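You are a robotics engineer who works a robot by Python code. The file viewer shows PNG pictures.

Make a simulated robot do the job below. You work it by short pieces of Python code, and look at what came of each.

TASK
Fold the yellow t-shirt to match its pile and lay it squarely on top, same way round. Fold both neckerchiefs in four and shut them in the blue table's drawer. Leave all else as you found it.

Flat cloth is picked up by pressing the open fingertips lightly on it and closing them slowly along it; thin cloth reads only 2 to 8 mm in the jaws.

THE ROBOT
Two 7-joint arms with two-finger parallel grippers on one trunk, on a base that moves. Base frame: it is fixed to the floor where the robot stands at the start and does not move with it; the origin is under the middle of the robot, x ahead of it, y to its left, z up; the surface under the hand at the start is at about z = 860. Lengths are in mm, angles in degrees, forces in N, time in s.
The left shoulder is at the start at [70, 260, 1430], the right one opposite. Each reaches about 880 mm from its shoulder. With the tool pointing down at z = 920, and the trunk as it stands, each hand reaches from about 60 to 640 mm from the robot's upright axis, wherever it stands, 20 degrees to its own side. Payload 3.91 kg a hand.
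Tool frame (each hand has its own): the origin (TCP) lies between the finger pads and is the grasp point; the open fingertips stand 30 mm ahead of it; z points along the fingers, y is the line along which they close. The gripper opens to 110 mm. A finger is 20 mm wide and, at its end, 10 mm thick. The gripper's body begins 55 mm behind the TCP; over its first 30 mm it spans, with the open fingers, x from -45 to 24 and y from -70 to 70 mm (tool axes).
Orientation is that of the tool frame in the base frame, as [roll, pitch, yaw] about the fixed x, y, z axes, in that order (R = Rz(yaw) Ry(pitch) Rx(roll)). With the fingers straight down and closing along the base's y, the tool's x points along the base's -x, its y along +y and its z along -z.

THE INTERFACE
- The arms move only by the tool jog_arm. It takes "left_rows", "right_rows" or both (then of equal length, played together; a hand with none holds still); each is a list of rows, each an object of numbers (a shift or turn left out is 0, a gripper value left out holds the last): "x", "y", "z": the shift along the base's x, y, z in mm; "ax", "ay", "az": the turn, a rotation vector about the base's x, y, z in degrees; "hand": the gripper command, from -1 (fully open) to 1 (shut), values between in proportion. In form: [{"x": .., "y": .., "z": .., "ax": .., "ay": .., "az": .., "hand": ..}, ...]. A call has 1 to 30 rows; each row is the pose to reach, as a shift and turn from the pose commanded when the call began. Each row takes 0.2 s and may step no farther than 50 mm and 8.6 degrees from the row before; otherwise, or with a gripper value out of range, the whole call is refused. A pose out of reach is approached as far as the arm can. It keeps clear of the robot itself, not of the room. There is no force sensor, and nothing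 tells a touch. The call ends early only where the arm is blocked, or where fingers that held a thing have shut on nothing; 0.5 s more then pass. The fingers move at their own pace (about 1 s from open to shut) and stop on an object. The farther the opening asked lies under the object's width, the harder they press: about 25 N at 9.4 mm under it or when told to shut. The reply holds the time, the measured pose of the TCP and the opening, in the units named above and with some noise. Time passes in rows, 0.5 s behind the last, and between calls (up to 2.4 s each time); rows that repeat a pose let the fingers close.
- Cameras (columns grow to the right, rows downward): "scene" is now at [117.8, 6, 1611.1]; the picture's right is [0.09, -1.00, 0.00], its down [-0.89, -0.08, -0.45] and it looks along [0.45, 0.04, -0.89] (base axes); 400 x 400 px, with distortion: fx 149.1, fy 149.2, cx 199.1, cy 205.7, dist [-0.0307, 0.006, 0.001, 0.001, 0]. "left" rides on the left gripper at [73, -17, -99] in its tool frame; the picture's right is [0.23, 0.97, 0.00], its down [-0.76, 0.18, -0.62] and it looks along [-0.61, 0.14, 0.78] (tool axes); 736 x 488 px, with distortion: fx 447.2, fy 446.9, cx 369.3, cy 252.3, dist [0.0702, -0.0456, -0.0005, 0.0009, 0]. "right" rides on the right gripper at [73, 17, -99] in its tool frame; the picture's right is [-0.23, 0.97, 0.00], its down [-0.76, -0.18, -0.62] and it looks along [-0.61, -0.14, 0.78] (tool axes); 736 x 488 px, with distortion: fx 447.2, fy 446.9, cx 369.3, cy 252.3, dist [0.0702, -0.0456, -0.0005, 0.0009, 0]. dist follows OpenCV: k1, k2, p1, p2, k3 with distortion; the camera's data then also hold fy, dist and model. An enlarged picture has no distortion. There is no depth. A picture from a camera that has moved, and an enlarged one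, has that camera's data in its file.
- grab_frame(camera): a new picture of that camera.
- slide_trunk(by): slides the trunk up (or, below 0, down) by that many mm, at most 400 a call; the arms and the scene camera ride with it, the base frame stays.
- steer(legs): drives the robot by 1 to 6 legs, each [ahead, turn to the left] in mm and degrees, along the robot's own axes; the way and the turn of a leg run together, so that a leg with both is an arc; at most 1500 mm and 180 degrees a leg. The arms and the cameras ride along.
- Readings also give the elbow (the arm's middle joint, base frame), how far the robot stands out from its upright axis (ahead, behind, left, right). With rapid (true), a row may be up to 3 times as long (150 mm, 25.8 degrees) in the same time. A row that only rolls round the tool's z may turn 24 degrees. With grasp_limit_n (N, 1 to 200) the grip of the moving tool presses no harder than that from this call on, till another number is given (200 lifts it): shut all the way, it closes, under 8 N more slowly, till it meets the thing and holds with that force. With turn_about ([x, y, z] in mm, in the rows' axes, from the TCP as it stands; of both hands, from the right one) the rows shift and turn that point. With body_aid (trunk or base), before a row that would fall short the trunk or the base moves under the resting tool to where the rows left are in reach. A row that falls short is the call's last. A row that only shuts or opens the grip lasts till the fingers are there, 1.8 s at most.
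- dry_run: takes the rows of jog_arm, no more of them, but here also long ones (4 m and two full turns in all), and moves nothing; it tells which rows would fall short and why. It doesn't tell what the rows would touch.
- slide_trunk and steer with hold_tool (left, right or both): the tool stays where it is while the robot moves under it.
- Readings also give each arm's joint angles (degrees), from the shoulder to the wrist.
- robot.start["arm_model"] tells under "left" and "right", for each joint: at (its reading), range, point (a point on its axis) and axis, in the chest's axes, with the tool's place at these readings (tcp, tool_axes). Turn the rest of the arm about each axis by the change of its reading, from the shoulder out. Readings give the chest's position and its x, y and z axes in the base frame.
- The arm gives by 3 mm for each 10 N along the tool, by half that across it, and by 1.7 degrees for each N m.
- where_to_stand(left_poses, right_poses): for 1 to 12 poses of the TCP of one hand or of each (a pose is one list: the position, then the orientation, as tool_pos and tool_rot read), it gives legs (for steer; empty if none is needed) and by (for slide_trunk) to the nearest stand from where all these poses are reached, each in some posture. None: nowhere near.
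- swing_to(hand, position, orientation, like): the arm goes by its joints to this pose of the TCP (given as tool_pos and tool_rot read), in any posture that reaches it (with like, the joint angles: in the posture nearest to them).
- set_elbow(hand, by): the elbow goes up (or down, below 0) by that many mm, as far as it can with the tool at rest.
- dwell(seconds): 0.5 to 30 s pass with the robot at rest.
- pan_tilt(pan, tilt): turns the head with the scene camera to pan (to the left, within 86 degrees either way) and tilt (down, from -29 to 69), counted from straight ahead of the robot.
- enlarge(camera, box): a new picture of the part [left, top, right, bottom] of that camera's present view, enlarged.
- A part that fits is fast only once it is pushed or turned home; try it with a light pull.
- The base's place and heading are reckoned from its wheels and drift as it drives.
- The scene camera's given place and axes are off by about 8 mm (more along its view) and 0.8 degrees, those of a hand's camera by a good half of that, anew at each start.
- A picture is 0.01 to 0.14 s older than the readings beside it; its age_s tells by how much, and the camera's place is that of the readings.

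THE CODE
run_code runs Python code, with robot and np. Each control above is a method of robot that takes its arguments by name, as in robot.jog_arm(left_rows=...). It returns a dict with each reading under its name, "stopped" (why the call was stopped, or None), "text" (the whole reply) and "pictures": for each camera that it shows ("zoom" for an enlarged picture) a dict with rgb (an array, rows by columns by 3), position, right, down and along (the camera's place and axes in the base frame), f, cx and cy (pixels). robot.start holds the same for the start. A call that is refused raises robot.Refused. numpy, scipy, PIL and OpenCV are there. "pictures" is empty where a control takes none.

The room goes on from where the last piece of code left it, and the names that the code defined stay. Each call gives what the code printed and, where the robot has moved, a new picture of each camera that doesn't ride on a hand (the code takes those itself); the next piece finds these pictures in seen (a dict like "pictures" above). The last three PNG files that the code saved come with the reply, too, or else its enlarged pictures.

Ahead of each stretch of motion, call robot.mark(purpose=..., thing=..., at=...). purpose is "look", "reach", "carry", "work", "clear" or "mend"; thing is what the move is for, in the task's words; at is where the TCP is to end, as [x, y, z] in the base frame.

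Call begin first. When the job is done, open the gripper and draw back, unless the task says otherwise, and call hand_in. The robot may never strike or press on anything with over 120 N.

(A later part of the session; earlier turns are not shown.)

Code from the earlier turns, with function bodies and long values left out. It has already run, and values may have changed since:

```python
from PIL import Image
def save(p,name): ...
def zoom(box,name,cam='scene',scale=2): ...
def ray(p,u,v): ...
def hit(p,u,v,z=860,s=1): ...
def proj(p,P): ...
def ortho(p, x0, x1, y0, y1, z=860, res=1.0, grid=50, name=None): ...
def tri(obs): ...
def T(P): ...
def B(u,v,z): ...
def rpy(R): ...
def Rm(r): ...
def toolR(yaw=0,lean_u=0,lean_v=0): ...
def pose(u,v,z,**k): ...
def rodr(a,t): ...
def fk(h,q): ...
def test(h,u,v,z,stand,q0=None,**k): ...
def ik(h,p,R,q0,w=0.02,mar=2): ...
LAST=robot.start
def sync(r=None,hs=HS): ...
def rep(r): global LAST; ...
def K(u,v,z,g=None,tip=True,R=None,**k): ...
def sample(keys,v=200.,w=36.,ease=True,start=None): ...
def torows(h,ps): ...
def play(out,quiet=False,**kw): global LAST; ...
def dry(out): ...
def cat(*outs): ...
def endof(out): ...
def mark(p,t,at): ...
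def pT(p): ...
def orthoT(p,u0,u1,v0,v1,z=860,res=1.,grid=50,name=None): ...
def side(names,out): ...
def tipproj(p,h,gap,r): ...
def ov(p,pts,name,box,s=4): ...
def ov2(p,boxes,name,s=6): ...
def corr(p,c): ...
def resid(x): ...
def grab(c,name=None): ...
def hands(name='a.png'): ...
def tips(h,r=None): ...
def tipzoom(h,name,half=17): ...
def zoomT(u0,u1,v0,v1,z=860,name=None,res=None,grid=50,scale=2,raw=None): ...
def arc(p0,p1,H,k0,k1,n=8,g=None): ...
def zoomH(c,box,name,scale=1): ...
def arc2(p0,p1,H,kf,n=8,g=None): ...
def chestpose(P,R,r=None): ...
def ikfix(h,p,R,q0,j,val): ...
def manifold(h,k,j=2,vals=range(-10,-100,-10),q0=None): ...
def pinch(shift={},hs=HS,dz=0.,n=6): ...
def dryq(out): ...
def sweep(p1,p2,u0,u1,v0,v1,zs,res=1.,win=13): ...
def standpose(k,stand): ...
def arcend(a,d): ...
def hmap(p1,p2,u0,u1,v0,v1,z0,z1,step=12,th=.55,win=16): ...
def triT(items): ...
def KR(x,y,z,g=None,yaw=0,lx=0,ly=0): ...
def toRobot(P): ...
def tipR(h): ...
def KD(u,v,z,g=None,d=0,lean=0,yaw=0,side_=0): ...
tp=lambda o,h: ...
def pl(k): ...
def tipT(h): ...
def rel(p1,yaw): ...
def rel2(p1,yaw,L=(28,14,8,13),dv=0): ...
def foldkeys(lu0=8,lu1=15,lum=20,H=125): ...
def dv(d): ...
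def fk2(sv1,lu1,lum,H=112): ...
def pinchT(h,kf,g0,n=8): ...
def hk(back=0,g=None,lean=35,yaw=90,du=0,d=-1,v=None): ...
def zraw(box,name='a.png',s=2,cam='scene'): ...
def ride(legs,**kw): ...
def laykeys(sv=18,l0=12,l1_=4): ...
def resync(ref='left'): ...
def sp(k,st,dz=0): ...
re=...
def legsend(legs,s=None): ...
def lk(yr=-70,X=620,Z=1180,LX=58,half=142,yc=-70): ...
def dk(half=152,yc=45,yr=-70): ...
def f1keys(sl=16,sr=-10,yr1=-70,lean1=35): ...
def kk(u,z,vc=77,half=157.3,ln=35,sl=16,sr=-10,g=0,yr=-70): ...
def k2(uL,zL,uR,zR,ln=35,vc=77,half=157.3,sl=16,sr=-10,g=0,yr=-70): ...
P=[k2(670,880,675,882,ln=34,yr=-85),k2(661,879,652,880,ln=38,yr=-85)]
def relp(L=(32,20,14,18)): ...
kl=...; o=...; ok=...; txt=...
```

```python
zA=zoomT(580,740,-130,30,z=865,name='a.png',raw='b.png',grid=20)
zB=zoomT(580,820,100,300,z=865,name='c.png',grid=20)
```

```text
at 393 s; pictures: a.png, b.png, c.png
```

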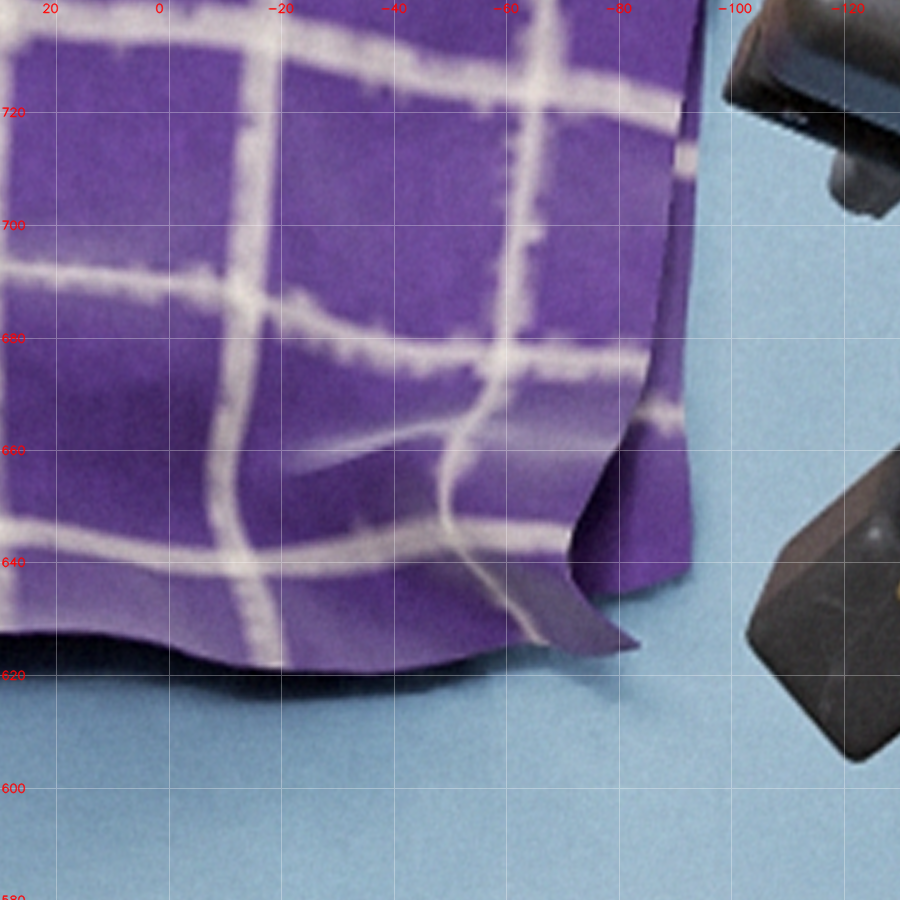

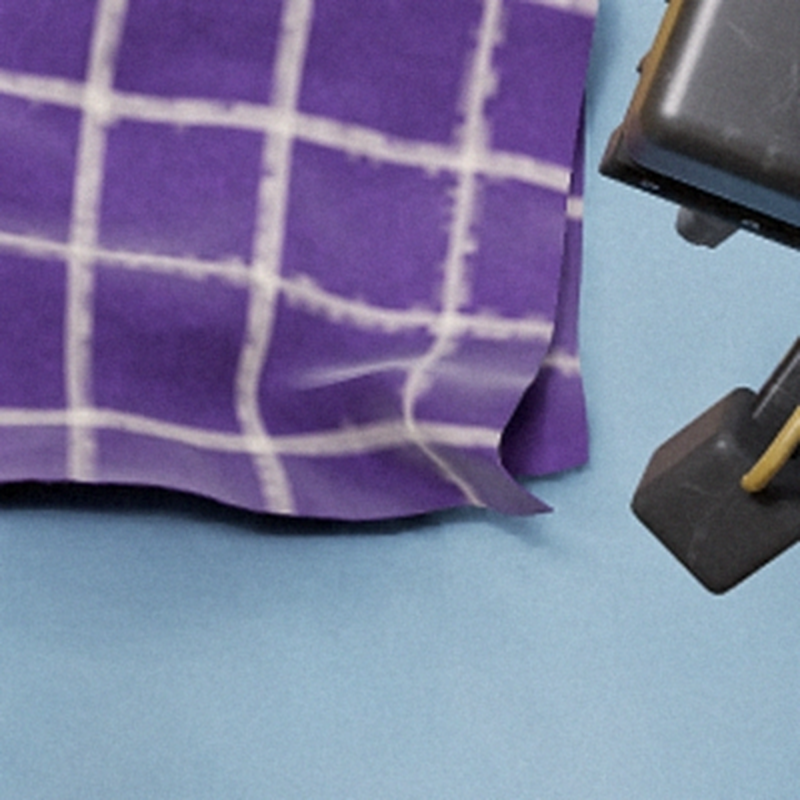

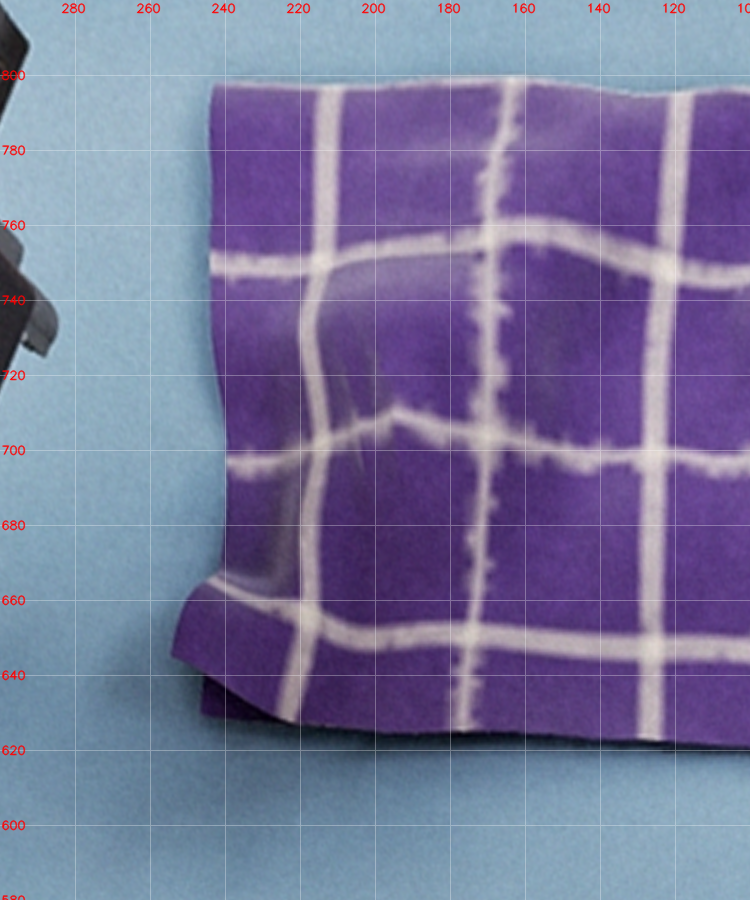

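```python
s0=arcend(0,0); f=lambda t:'ok' if 'every' in t else re.sub(r'.*?short: ','',t)[:150]
def foldk(v0,v1,yaw,sg,lum=20,lu1=12,sv1=22,u0=712,u1=712,H=112):
    ks=[KD(u0,v0+sg*10,900,36,lean=5,yaw=yaw,side_=-sg*3),KD(u0,v0+sg*10,860,36,lean=2,yaw=yaw,side_=-sg*3)]
    for i in range(1,9):
        a=np.pi*i/8; ff=(1-np.cos(a))/2; t=i/8
        ks.append(KD(u0+(u1-u0)*ff,v0+(v1-v0)*ff,860+22*ff+H*np.sin(a),0,lean=2+(lu1-2)*t+(lum-(2+lu1)/2)*np.sin(a),yaw=yaw,side_=sg*(-3+(sv1+3)*t**1.5)))
    return ks
for dh in (0,-7):
  for sv1 in (22,10):
    st=(s0[0],s0[1],s0[2]+dh)
    ks=[standpose(k,st) for k in foldk(221,-70,-180,1,sv1=sv1)]
    o=sample({'left':ks,'right':[KR(450,-300,980,30,yaw=0,lx=25)]*len(ks)}); print('L',dh,sv1,f(dryq(o)[1]))
for dh in (0,8,14):
    st=(s0[0],s0[1],s0[2]+dh)
    for yaw in (0,):
        ks=[standpose(k,st) for k in [KD(712,60,920,44,lean=15,yaw=yaw),KD(712,62,860,44,lean=2,yaw=yaw,side_=-4)]]
        o=sample({'right':ks}); print('Rspine',dh,yaw,f(dryq(o)[1]))
for dh in (18,24):
  for yaw in (0,180):
    st=(s0[0],s0[1],s0[2]+dh)
    ks=([KR(520,-220,960,36,yaw=70,lx=20)] if yaw else [])+[standpose(k,st) for k in foldk(-70,221,yaw,-1)]
    o=sample({'right':ks,'left':[KR(480,330,980,30,yaw=-120,lx=15)]*len(ks)}); print('R',dh,yaw,f(dryq(o)[1]))
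```

```text
L 0 22 row 20, 21, 22 (row 20: joint 2, 5 at its end (1 is at the shoulder); short by 17.0 mm and 2.0 degrees; no clear posture reaches the last pose from he
L 0 10 row 20, 21 (row 20: the arm would meet the robot's body; short by 7.0 mm and 1.0 degrees; the last pose is in reach with the trunk moved by -150.0 mm;
L -7 22 row 20, 21 (row 20: the arm would meet the robot's body; short by 17.0 mm and 2.0 degrees; no clear posture reaches the last pose from here; it does w
L -7 10 row 5, 6, 7, 8, 9, 10, 11, 12, 13, 14, 15, 16, 17, 18, 19, 20 (row 5: the arm would meet the robot's body; short by 23.0 mm and 2.0 degrees; another p
Rspine 0 0 row 6, 7, 8, 9, 10 (row 6: the arm would meet the robot's body; short by 19.0 mm and 3.0 degrees; the last pose is in reach with the trunk moved by -5
Rspine 8 0 ok
Rspine 14 0 ok
R 18 0 row 15, 16, 17 (row 15: the arm would meet the robot's body; short by 5.0 mm and 1.0 degrees; no clear posture reaches the last pose from here; it doe
R 18 180 row 4, 5, 6, 7, 8, 9, 10, 11, 12, 13, 14, 15, 16, 17, 18, 19, 20, 21, 23, 24, 25, 26, 27, 28, 29, 30 (row 4: the arm would meet the robot's body; shor
R 24 0 row 5, 6, 14, 15, 16 (row 5: the arm would meet the robot's body; short by 25.0 mm and 3.0 degrees; another posture of the arm reaches the last pose; 
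R 24 180 row 5, 6, 7, 8, 9, 10, 11, 12, 13, 14, 15, 16, 17, 18, 19, 20, 21, 22, 23, 24, 25, 26, 27, 28, 29, 30 (row 5: the arm would meet the robot's body; sho
at 393 s; pictures: scene
```

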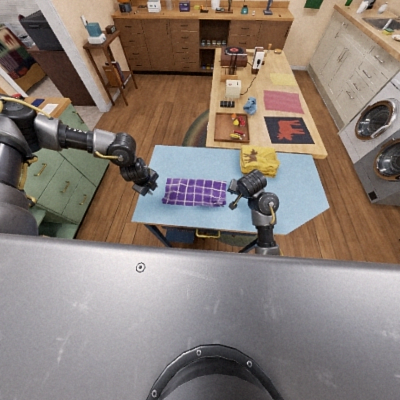

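```python
for leg in [(0,0),(-40,0),(0,-6),(-40,-6),(0,-12),(-30,-12)]:
  st=arcend(*leg); res=[]
  for sv1,lu1 in [(20,15),(20,28),(10,15),(10,28),(0,12),(0,25)]:
    ks=[standpose(k,st) for k in foldk(221,-70,-180,1,sv1=sv1,lu1=lu1)]
    o=sample({'left':ks,'right':[KR(450,-300,980,30,yaw=0,lx=25)]*len(ks)}); t=f(dryq(o)[1]); res.append((sv1,lu1,t[:14]))
  print('L',leg,res)
for leg in [(-30,16),(-30,22),(-60,16),(-60,22)]:
  st=arcend(*leg); res=[]
  for sv1,lu1,lum in [(20,15,22),(20,20,32),(10,15,25),(10,25,32)]:
    ks=[standpose(k,st) for k in foldk(-70,221,0,-1,sv1=sv1,lu1=lu1,lum=lum)]
    o=sample({'right':ks,'left':[KR(480,330,980,30,yaw=-120,lx=15)]*len(ks)}); t=f(dryq(o)[1]); res.append((sv1,lu1,t[:14]))
  print('R',leg,res)
```

```text
L (0, 0) [(20, 15, 'row 20, 21, 22'), (20, 28, 'row 21, 22 (ro'), (10, 15, 'row 21 (row 21'), (10, 28, 'row 21 (row 21'), (0, 12, 'row 5, 6, 7, 8'), (0, 25, 'row 5, 6, 7, 8')]
L (-40, 0) [(20, 15, 'row 20, 21, 22'), (20, 28, 'row 20, 21, 22'), (10, 15, 'row 20, 21 (ro'), (10, 28, 'row 20 (row 20'), (0, 12, 'row 21 (row 21'), (0, 25, 'row 5, 6, 7, 8')]
L (0, -6) [(20, 15, 'row 20, 21 (ro'), (20, 28, 'row 20, 21 (ro'), (10, 15, 'row 5, 6, 7, 8'), (10, 28, 'row 5, 6, 7, 8'), (0, 12, 'row 5, 6, 7, 8'), (0, 25, 'row 5, 6, 7, 8')]
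L (-40, -6) [(20, 15, 'row 20, 21 (ro'), (20, 28, 'row 20 (row 20'), (10, 15, 'row 21 (row 21'), (10, 28, 'row 5, 6, 7, 8'), (0, 12, 'row 5, 6, 7, 8'), (0, 25, 'row 5, 6, 7, 8')]
L (0, -12) [(20, 15, 'row 4, 5, 6, 7'), (20, 28, 'row 4, 5, 6, 7'), (10, 15, 'row 4, 5, 6, 7'), (10, 28, 'row 4, 5, 6, 7'), (0, 12, 'row 4, 5, 6, 7'), (0, 25, 'row 4, 5, 6, 7')]
L (-30, -12) [(20, 15, 'row 20 (row 20'), (20, 28, 'row 4, 5, 6, 7'), (10, 15, 'row 4, 5, 6, 7'), (10, 28, 'row 4, 5, 6, 7'), (0, 12, 'row 4, 5, 6, 7'), (0, 25, 'row 4, 5, 6, 7')]
R (-30, 16) [(20, 15, 'row 15, 16, 17'), (20, 20, 'row 16, 17 (ro'), (10, 15, 'row 16, 17 (ro'), (10, 25, 'ok')]
R (-30, 22) [(20, 15, 'row 20 (row 20'), (20, 20, 'ok'), (10, 15, 'ok'), (10, 25, 'ok')]
R (-60, 16) [(20, 15, 'row 17, 18, 19'), (20, 20, 'row 18, 19 (ro'), (10, 15, 'row 17, 18 (ro'), (10, 25, 'row 18 (row 18')]
R (-60, 22) [(20, 15, 'row 20, 21 (ro'), (20, 20, 'row 21 (row 21'), (10, 15, 'ok'), (10, 25, 'ok')]
at 393 s; pictures: scene
```

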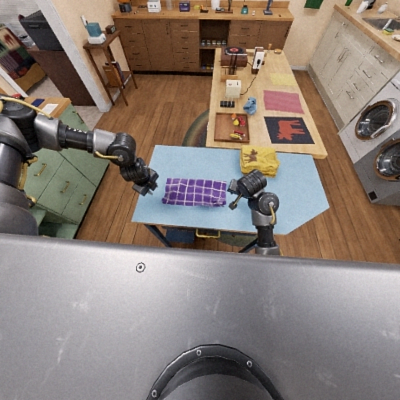

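```python
ps=robot.grab_frame(camera='scene')['pictures']['scene']
for px in [(105,119),(87,140),(40,195),(15,165),(0,183)]: print(px,[T(hit(ps,*px,zz)).round() for zz in (0,900)])
print(LAST['stands out'])
```

```text
(105, 119) [array([2663., 1765.,    0.]), array([1286.,  765.,  900.])]
(87, 140) [array([2133., 1869.,    0.]), array([1062.,  809.,  900.])]
(40, 195) [array([1126., 2080.,    0.]), array([635., 898., 900.])]
(15, 165) [array([1598., 2729.,    0.]), array([ 835., 1173.,  900.])]
(0, 183) [array([1285., 2738.,    0.]), array([ 703., 1177.,  900.])]
[530.0, 280.0, 540.0, 320.0]
at 393 s; pictures: none, as the robot has not moved
```

```python
mark('reach','purple neckerchief',KD(712,-80,900,36,lean=5,yaw=0)[0])
r=robot.steer(legs=[[-30,22]]); sync(r); rep(r); print(arcend(0,0),tipT('left'),tipT('right'))
ks=[KD(690,-30,935,36,lean=16,yaw=0,side_=2),KD(706,-82,900,36,d=-3,lean=6,yaw=0,side_=3)]
o=sample({'right':ks},v=[170,130]); ok,txt=dryq(o); print(txt)
if ok:
    play(o)
    pR=grab('right','a.png')
    orthoT(pR,600,820,-150,0,863,.3,20,'b.png')
    z=zoomT(560,900,-150,290,z=862,name='c.png',grid=50)
```

```text
left uvz [496.9 434.1 981. ] dev [0. 0. 0.] ang 0.0 gap 32.6 q [  90   37 -122  113  -56  -26   44] elb [ 344.  591. 1361.]
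right uvz [628.7  56.1 979.7] dev [0. 0. 0.] ang 0.0 gap 33.6 q [   9   -5  -11  114  -29 -103   56] elb [ 349. -133. 1013.]
t 395.0 stopped: None base [122.2, 43.8, 27.4] chest z 1380.2
(np.float64(127.19780271323323), np.float64(25.92294321494763), np.float64(19.200000000000003)) [503.8 436.8 951.9] [639.2  60.2 951.9]
every row is in reach
left uvz [497.4 433.7 981. ] dev [ 0.6 -0.4  0. ] ang 0.0 gap 32.6 q [  90   37 -122  113  -56  -26   44] elb [ 343.  591. 1361.]
right uvz [703.  -84.2 929.6] dev [ 0.2 -0.8 -0.2] ang 0.2 gap 36.5 q [  16   -5   16   99  -22 -108   28] elb [ 393. -132. 1025.]
t 396.9 stopped: None base [122.2, 43.8, 27.4] chest z 1380.2
at 397 s; pictures: scene, a.png, b.png, c.png
```

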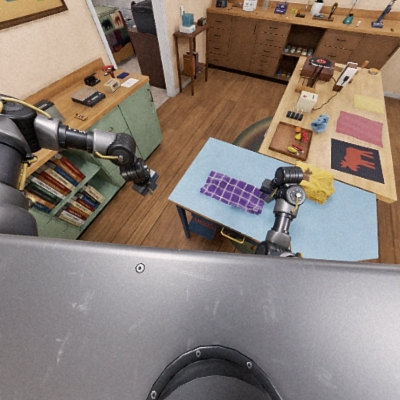

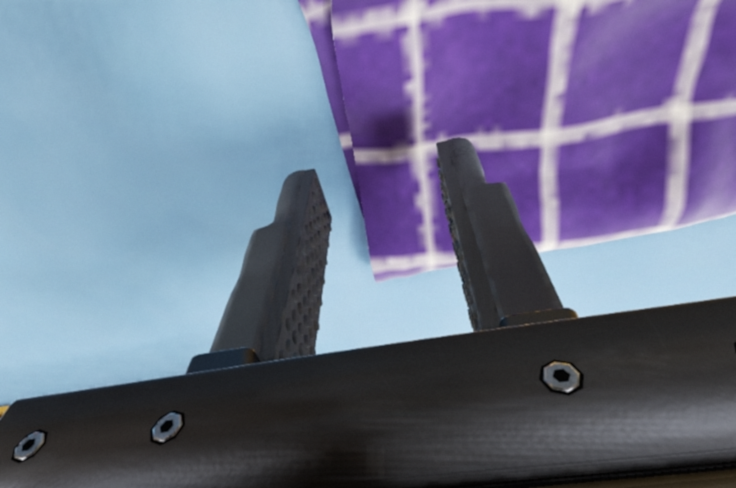

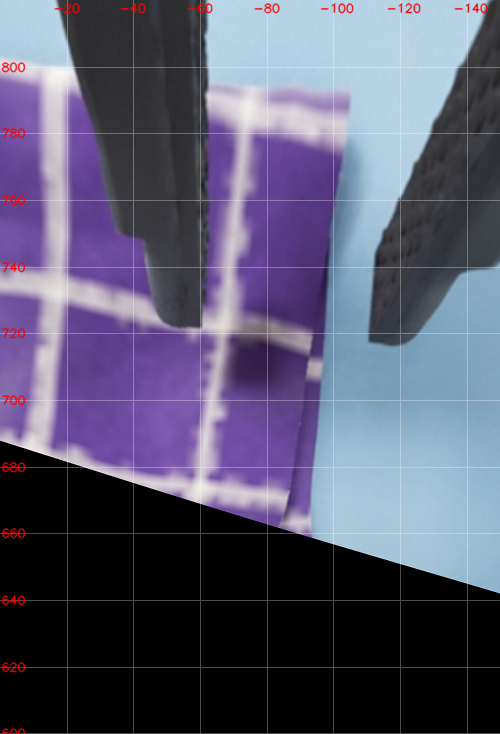

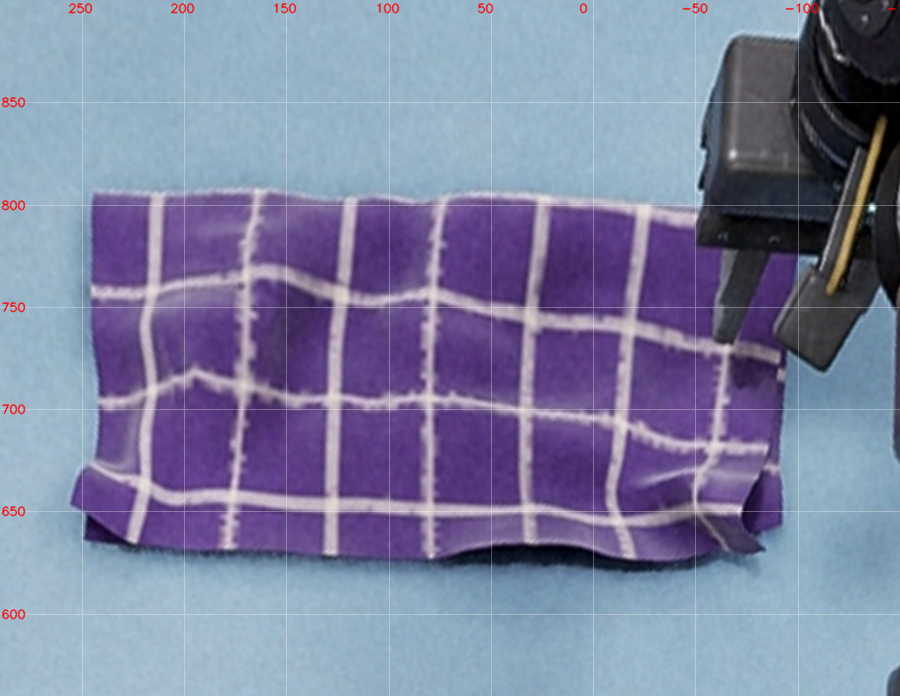

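```python
ks=[KD(703,-81,868,38,d=-4,lean=2,yaw=0,side_=3),KD(703,-81,859.3,38,d=-4,lean=1.5,yaw=0,side_=3)]
o=sample({'right':ks},v=[90,45]); ok,txt=dryq(o); print(txt)
if ok:
    play(o)
    pR=grab('right','a.png')
```

```text
every row is in reach
left uvz [496.9 433.7 981.3] dev [ 0.  -0.4  0.3] ang 0.0 gap 32.6 q [  90   37 -122  113  -56  -26   44] elb [ 343.  591. 1361.]
right uvz [702.4 -83.4 891.5] dev [ 0.3 -0.9  2.3] ang 0.3 gap 36.5 q [  16   -4   16   91  -21 -105   29] elb [ 398. -139. 1025.]
t 398.0 stopped: None base [122.2, 43.8, 27.4] chest z 1380.4
at 398 s; pictures: scene, a.png
```

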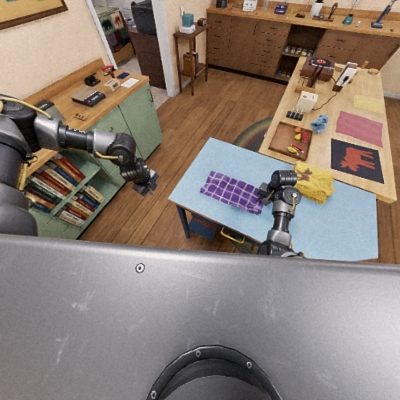

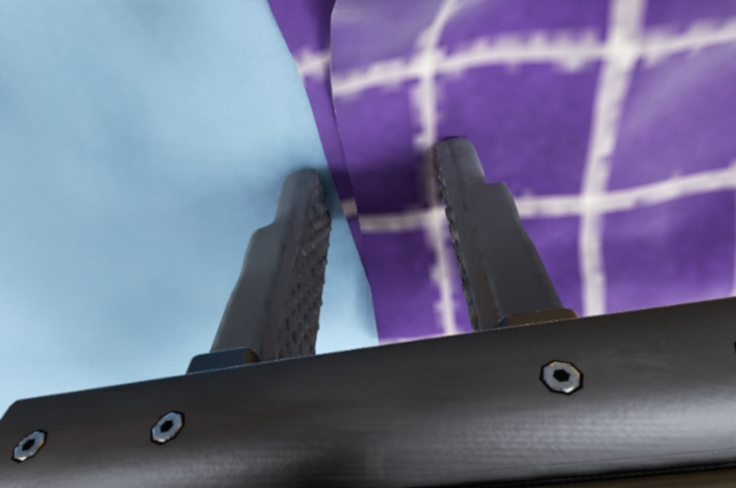

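```python
o=pinchT('right',lambda f:KD(703+0.8*f,-81+11*f,859.3-0.4*f,0,d=-4,lean=1.5,yaw=0,side_=3+3*f),37,n=7)
mark('work','purple neckerchief',o['right'][-1][0])
play(o)
pR=grab('right','a.png'); zr=zraw([270,20,500,280],'b.png',1.4,'right')
```

```text
left uvz [496.7 433.3 981.4] dev [-0.2 -0.8  0.4] ang 0.0 gap 32.6 q [  90   37 -122  113  -56  -26   44] elb [ 343.  591. 1361.]
right uvz [703.8 -74.  891.8] dev [ 1.  -1.   3.1] ang 0.2 gap 9.0 q [  17   -6   18   91  -21 -104   27] elb [ 398. -126. 1027.]
t 400.0 stopped: None base [122.2, 43.8, 27.4] chest z 1380.2
at 400 s; pictures: scene, a.png, b.png
```

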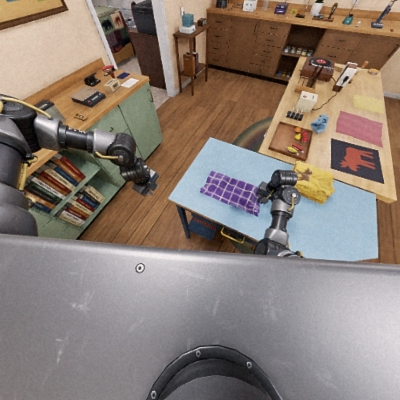

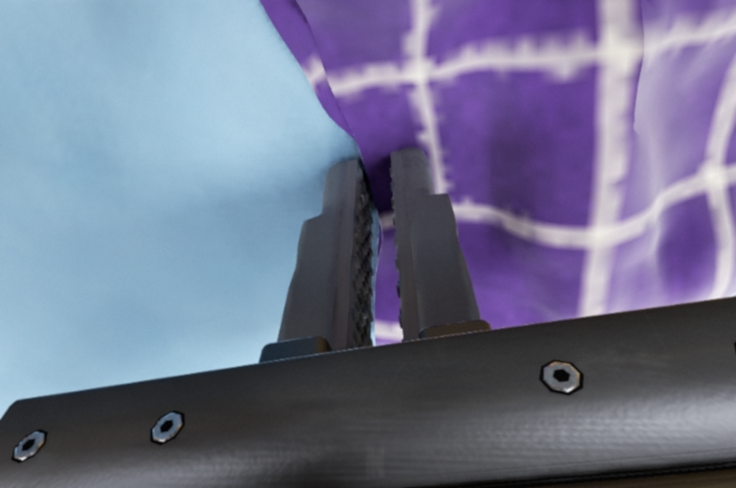

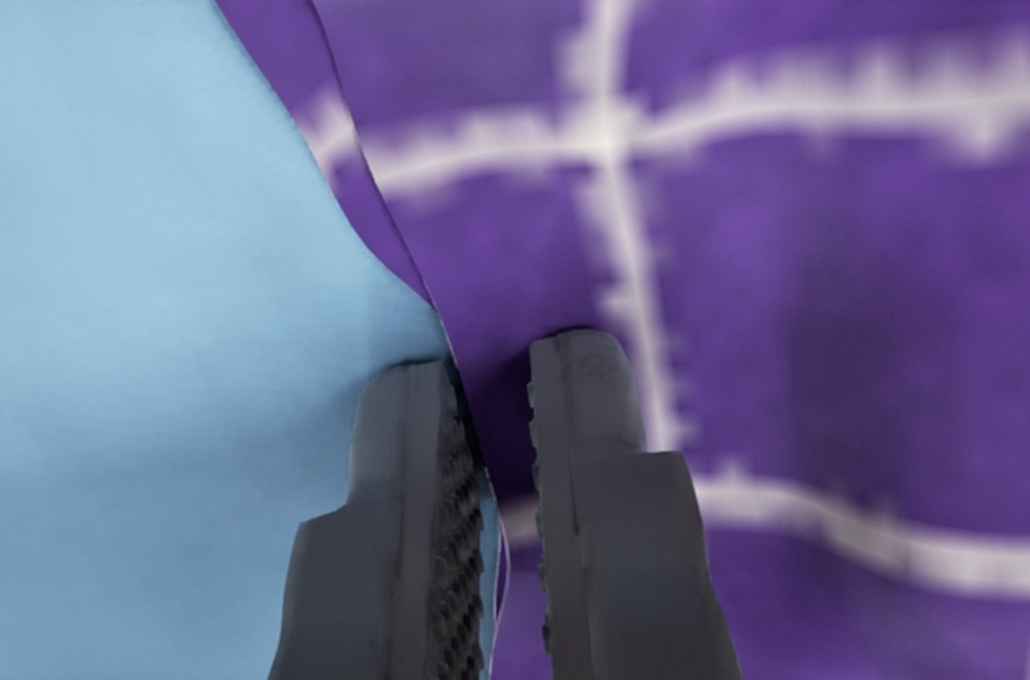

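```python
pR=grab('right','a.png'); orthoT(pR,640,800,-130,10,863,.2,10,'b.png')
z=zoomT(560,900,-150,290,z=862,name='c.png',grid=50)
```

```text
at 400 s; pictures: a.png, b.png, c.png
```

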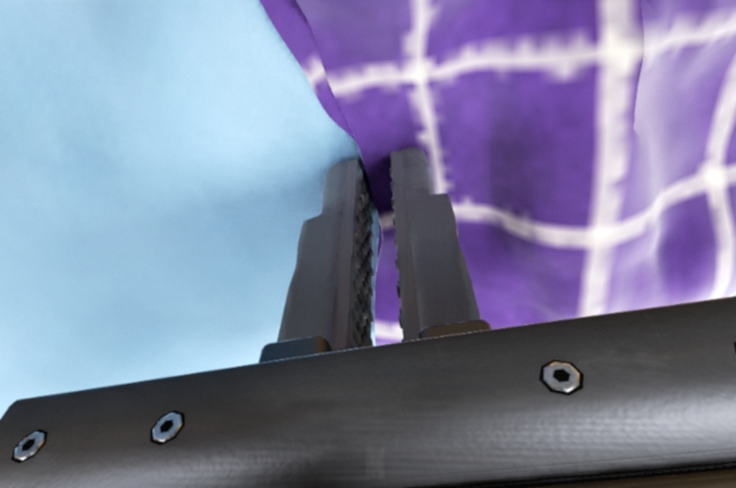

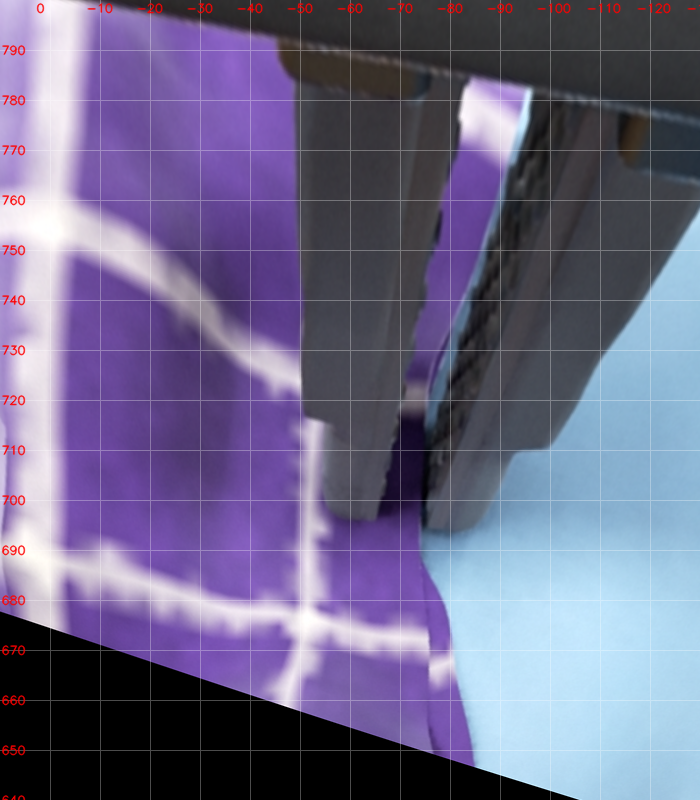

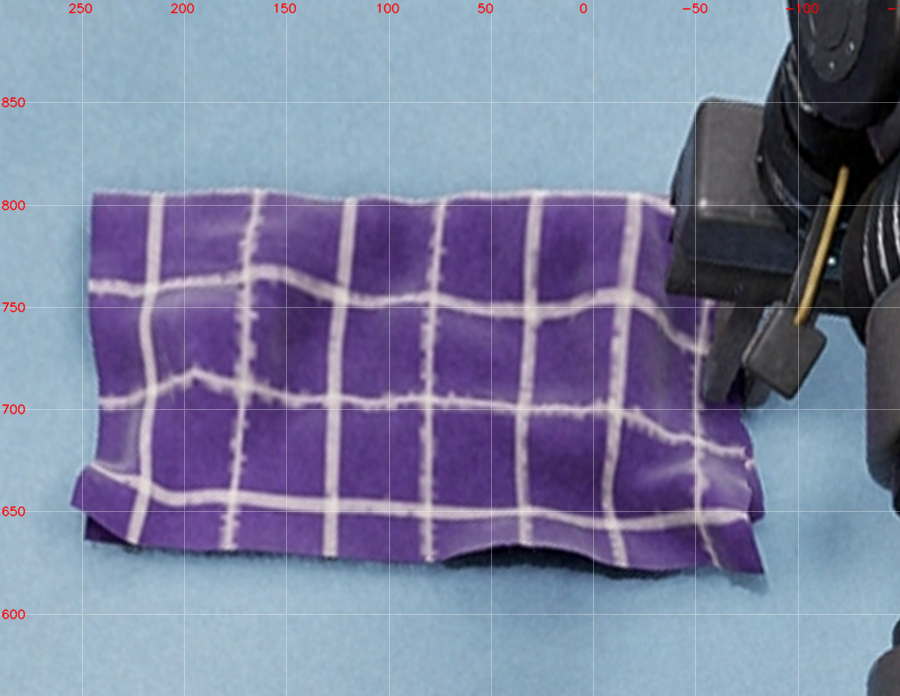

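```python
ks=[KD(704,-70,868,14,d=-4,lean=1.5,yaw=0,side_=4),KD(704,-61,869,37,d=-4,lean=1.5,yaw=0,side_=1.5),KD(704,-60,866,37,d=-4,lean=1.5,yaw=0,side_=1.5),KD(704,-60,859.2,37,d=-4,lean=1.5,yaw=0,side_=1.5)]
o=sample({'right':ks},v=[30,25,15,25]); ok,txt=dryq(o); print(len(o['right']),txt)
if ok:
    mark('mend','purple neckerchief',ks[-1][0])
    play(o)
    pR=grab('right','a.png'); orthoT(pR,640,800,-130,10,863,.2,10,'b.png')
```

```text
8 every row is in reach
left uvz [496.6 433.6 981.4] dev [-0.3 -0.5  0.4] ang 0.0 gap 32.6 q [  90   37 -122  113  -56  -26   44] elb [ 343.  591. 1361.]
right uvz [703.5 -61.1 891.7] dev [ 0.3 -0.3  2.5] ang 0.2 gap 36.5 q [  17   -3   10   89  -20 -104   34] elb [ 405. -139. 1028.]
t 402.0 stopped: None base [122.2, 43.8, 27.4] chest z 1380.4
at 402 s; pictures: scene, a.png, b.png
```

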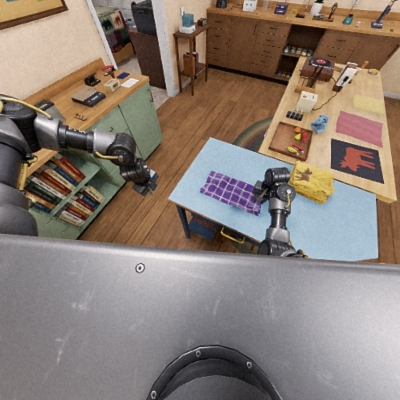

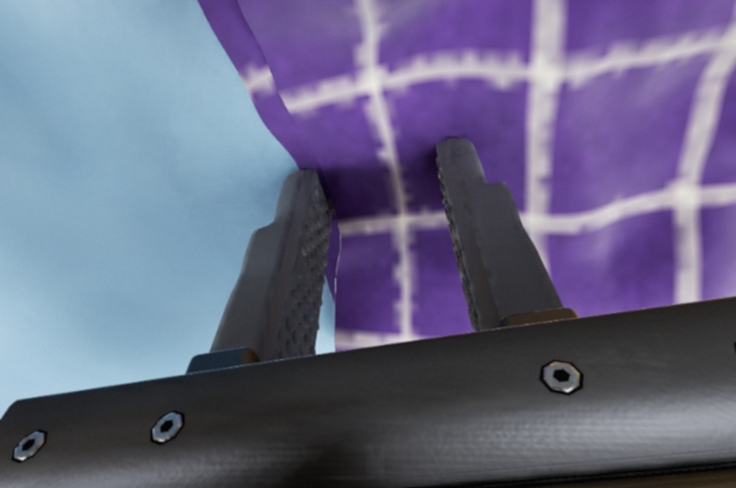

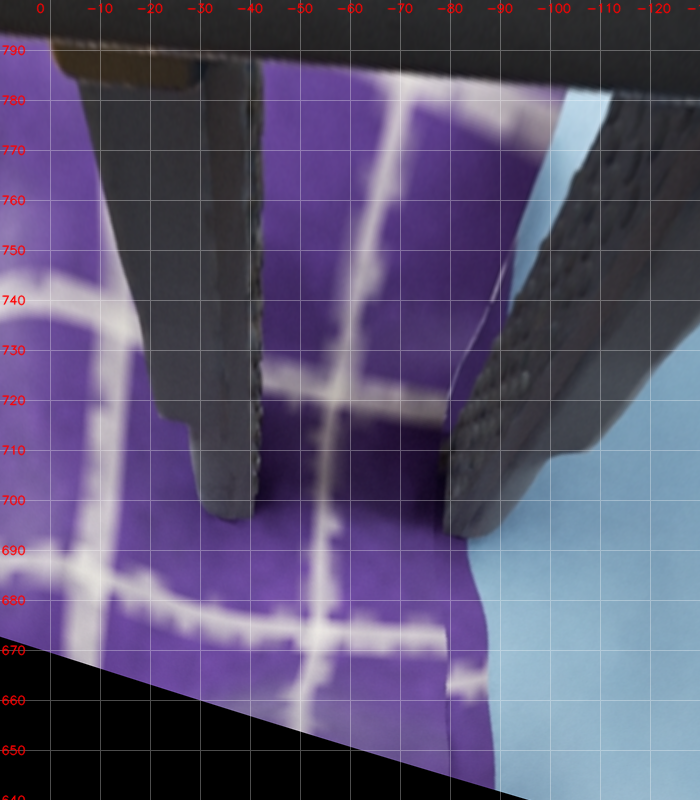

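```python
ks=[KD(704,-63,867,37,d=-4,lean=1.5,yaw=0,side_=1.5),KD(704,-71,867,37,d=-4,lean=1.5,yaw=0,side_=1.5),KD(704,-71,859.2,37,d=-4,lean=1.5,yaw=0,side_=1.5)]
o=sample({'right':ks},v=[35,30,30]); play(o,quiet=True)
pR=grab('right','a.png'); orthoT(pR,640,800,-130,10,863,.2,10,'b.png')
```

```text
at 403 s; pictures: scene, a.png, b.png
```

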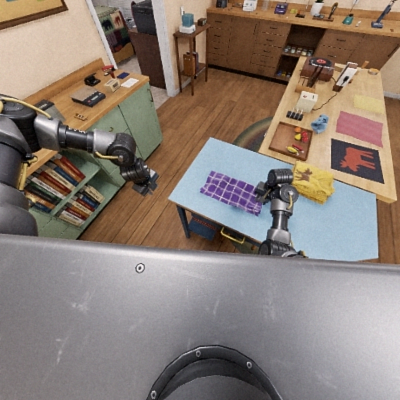

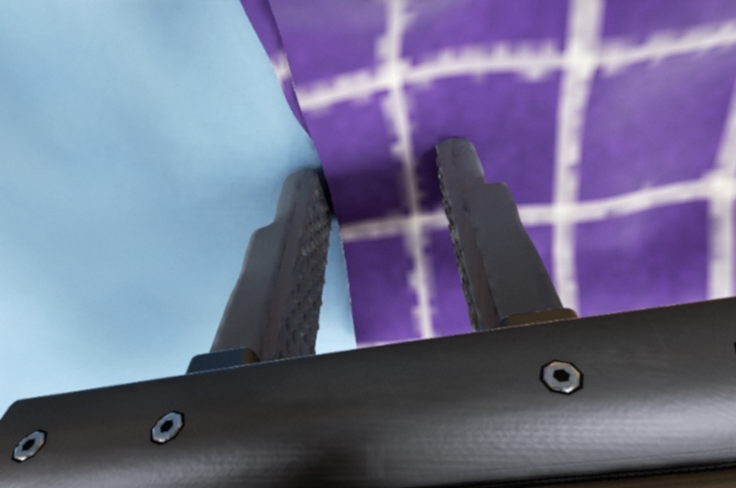

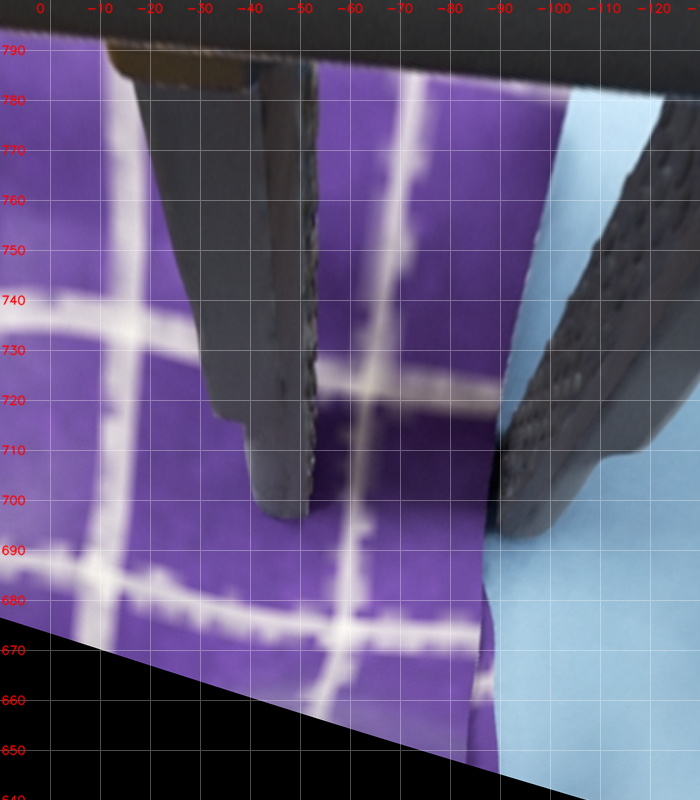

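```python
o=pinchT('right',lambda f:KD(704+0.5*f,-71+7*f,859.0-0.3*f,0,d=-4,lean=1.5,yaw=0,side_=1.5+0.5*f),37,n=7)
mark('work','purple neckerchief',o['right'][-1][0])
play(o)
pR=grab('right','a.png'); zr=zraw([270,20,500,280],'b.png',1.4,'right')
```

```text
left uvz [496.9 433.2 981.4] dev [-0.  -0.9  0.4] ang 0.0 gap 32.6 q [  90   37 -122  113  -56  -26   44] elb [ 344.  591. 1361.]
right uvz [704.3 -66.7 891.4] dev [ 0.6 -1.7  2.7] ang 0.1 gap 7.0 q [  17   -3   12   90  -20 -104   32] elb [ 403. -139. 1027.]
t 405.5 stopped: None base [122.2, 43.8, 27.4] chest z 1380.3
at 405 s; pictures: scene, a.png, b.png
```

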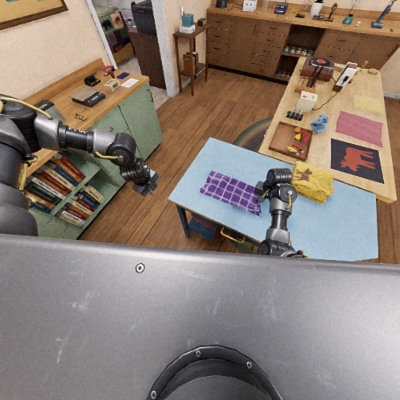

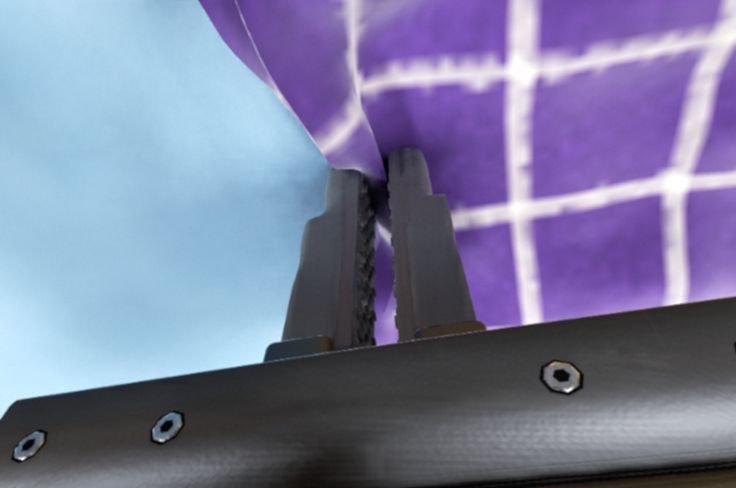

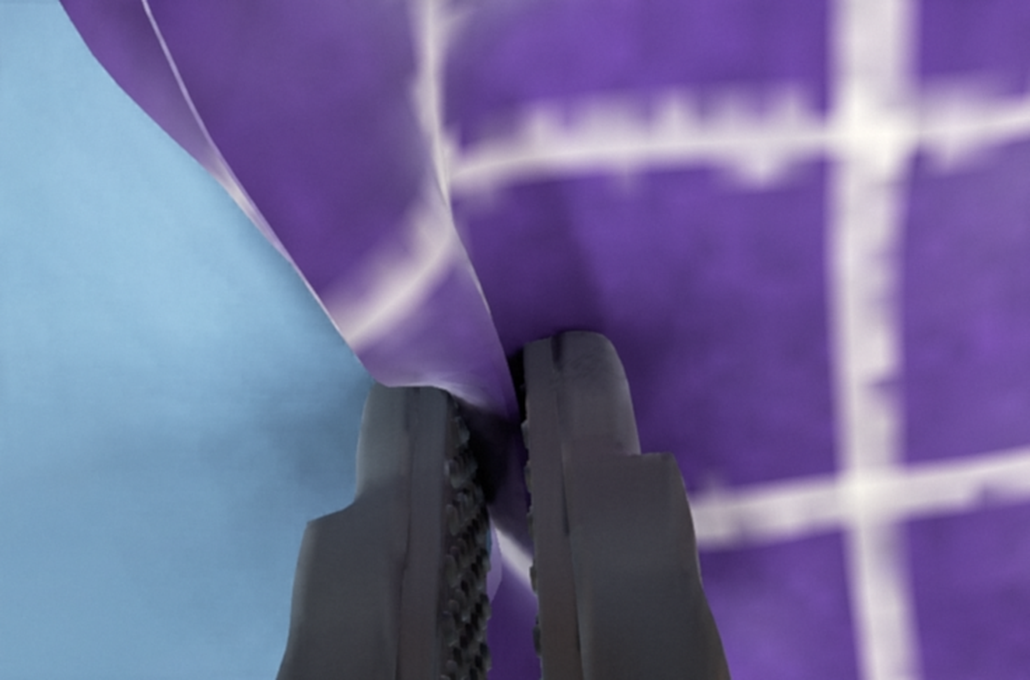

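```python
ks=[KD(705,-63,868,0,d=-4,lean=2,yaw=0,side_=2),KD(706,-54,903,0,d=-4,lean=8,yaw=0,side_=2)]
o=sample({'right':ks},v=[30,80]); play(o)
pR=grab('right','a.png')
z=zoomT(560,900,-150,290,z=862,name='c.png',raw='b.png',grid=50)
```

```text
left uvz [497.4 433.6 981.1] dev [ 0.5 -0.5  0.1] ang 0.0 gap 32.6 q [  90   37 -122  113  -56  -26   44] elb [ 343.  591. 1361.]
right uvz [702.3 -55.2 932.5] dev [ 0.5 -0.5 -0.2] ang 0.2 gap 3.2 q [  16   -4   10   99  -24 -107   36] elb [ 394. -135. 1025.]
t 407.0 stopped: None base [122.2, 43.8, 27.4] chest z 1380.7
at 407 s; pictures: scene, a.png, c.png, b.png
```

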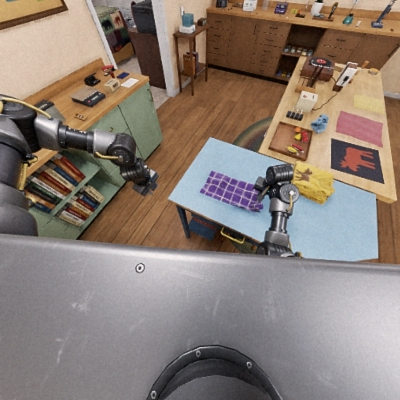

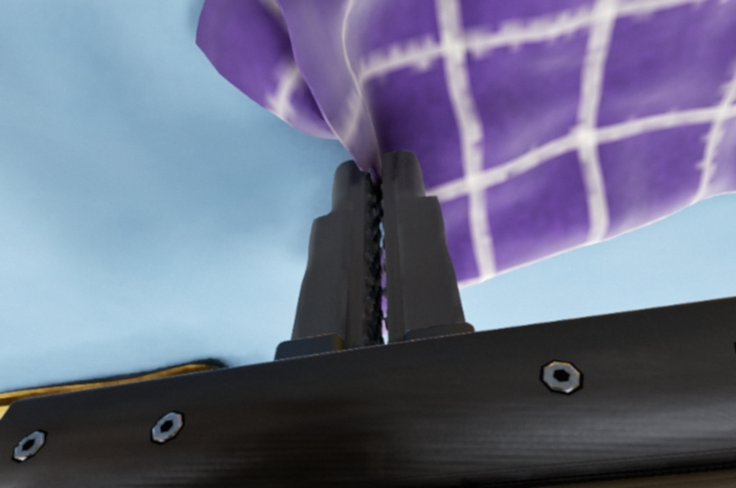

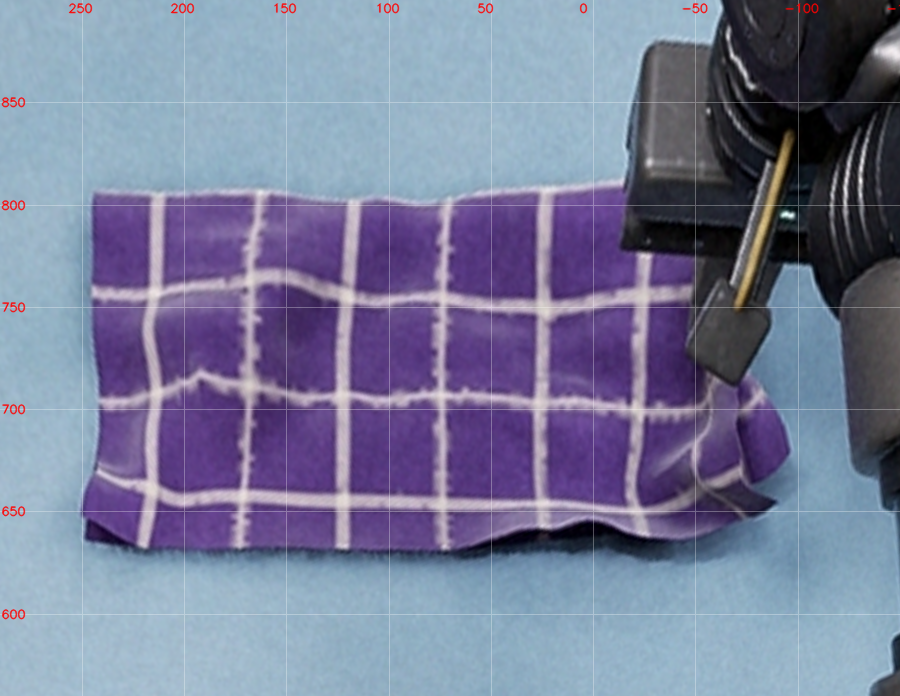

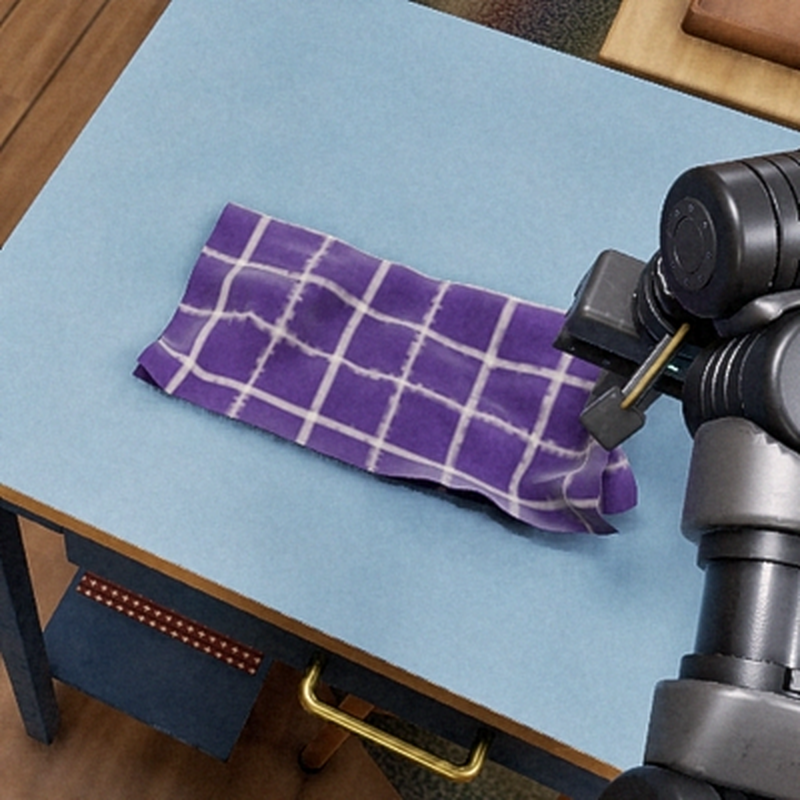

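```python
def arcR(lum,lu1,sv1):
    pts=[(708,-15,940,.7,.1),(711,70,962,1,.35),(714,150,942,.95,.7),(715,193,903,.5,.95),(715,204,883,0,1)]
    return [KD(u,v,z,0,d=-4+4*t,lean=lu1+(lum-lu1)*w,yaw=0,side_=2-(sv1+2)*t) for u,v,z,w,t in pts]
for a in [(16,8,20),(20,12,20),(20,12,12),(25,15,12),(28,20,18),(30,25,10)]:
    ks=arcR(*a); o=sample({'right':ks},v=[130,160,160,130,80]); ok,txt=dryq(o); print(a,len(o['right']),f(txt))
    if ok: break
if ok:
    play(o)
    pR=grab('right','a.png'); orthoT(pR,600,840,50,290,868,.3,20,'b.png')
    z=zoomT(560,900,-20,320,z=865,name='c.png',grid=50)
```

```text
(16, 8, 20) 13 row 12, 13 (row 12: the arm would meet the robot's body; short by 3.0 mm and 1.0 degrees; the last pose is in reach with the trunk moved by -50.0 mm; 
(20, 12, 20) 13 row 13 (row 13: the arm would meet the robot's body; short by 3.0 mm and 1.0 degrees; the last pose is in reach with the trunk moved by -50.0 mm; with
(20, 12, 12) 13 ok
left uvz [497.6 433.8 980.9] dev [ 0.7 -0.3 -0.1] ang 0.0 gap 32.6 q [  90   37 -122  113  -56  -26   44] elb [ 344.  591. 1361.]
right uvz [709.8 209.7 911.7] dev [ 1.  -0.5  0. ] ang 0.2 gap 3.2 q [ 45 -14 -37  43 -17 -90  71] elb [ 501.   -5. 1143.]
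t 410.0 stopped: None base [122.2, 43.8, 27.4] chest z 1380.7
at 410 s; pictures: scene, a.png, b.png, c.png
```

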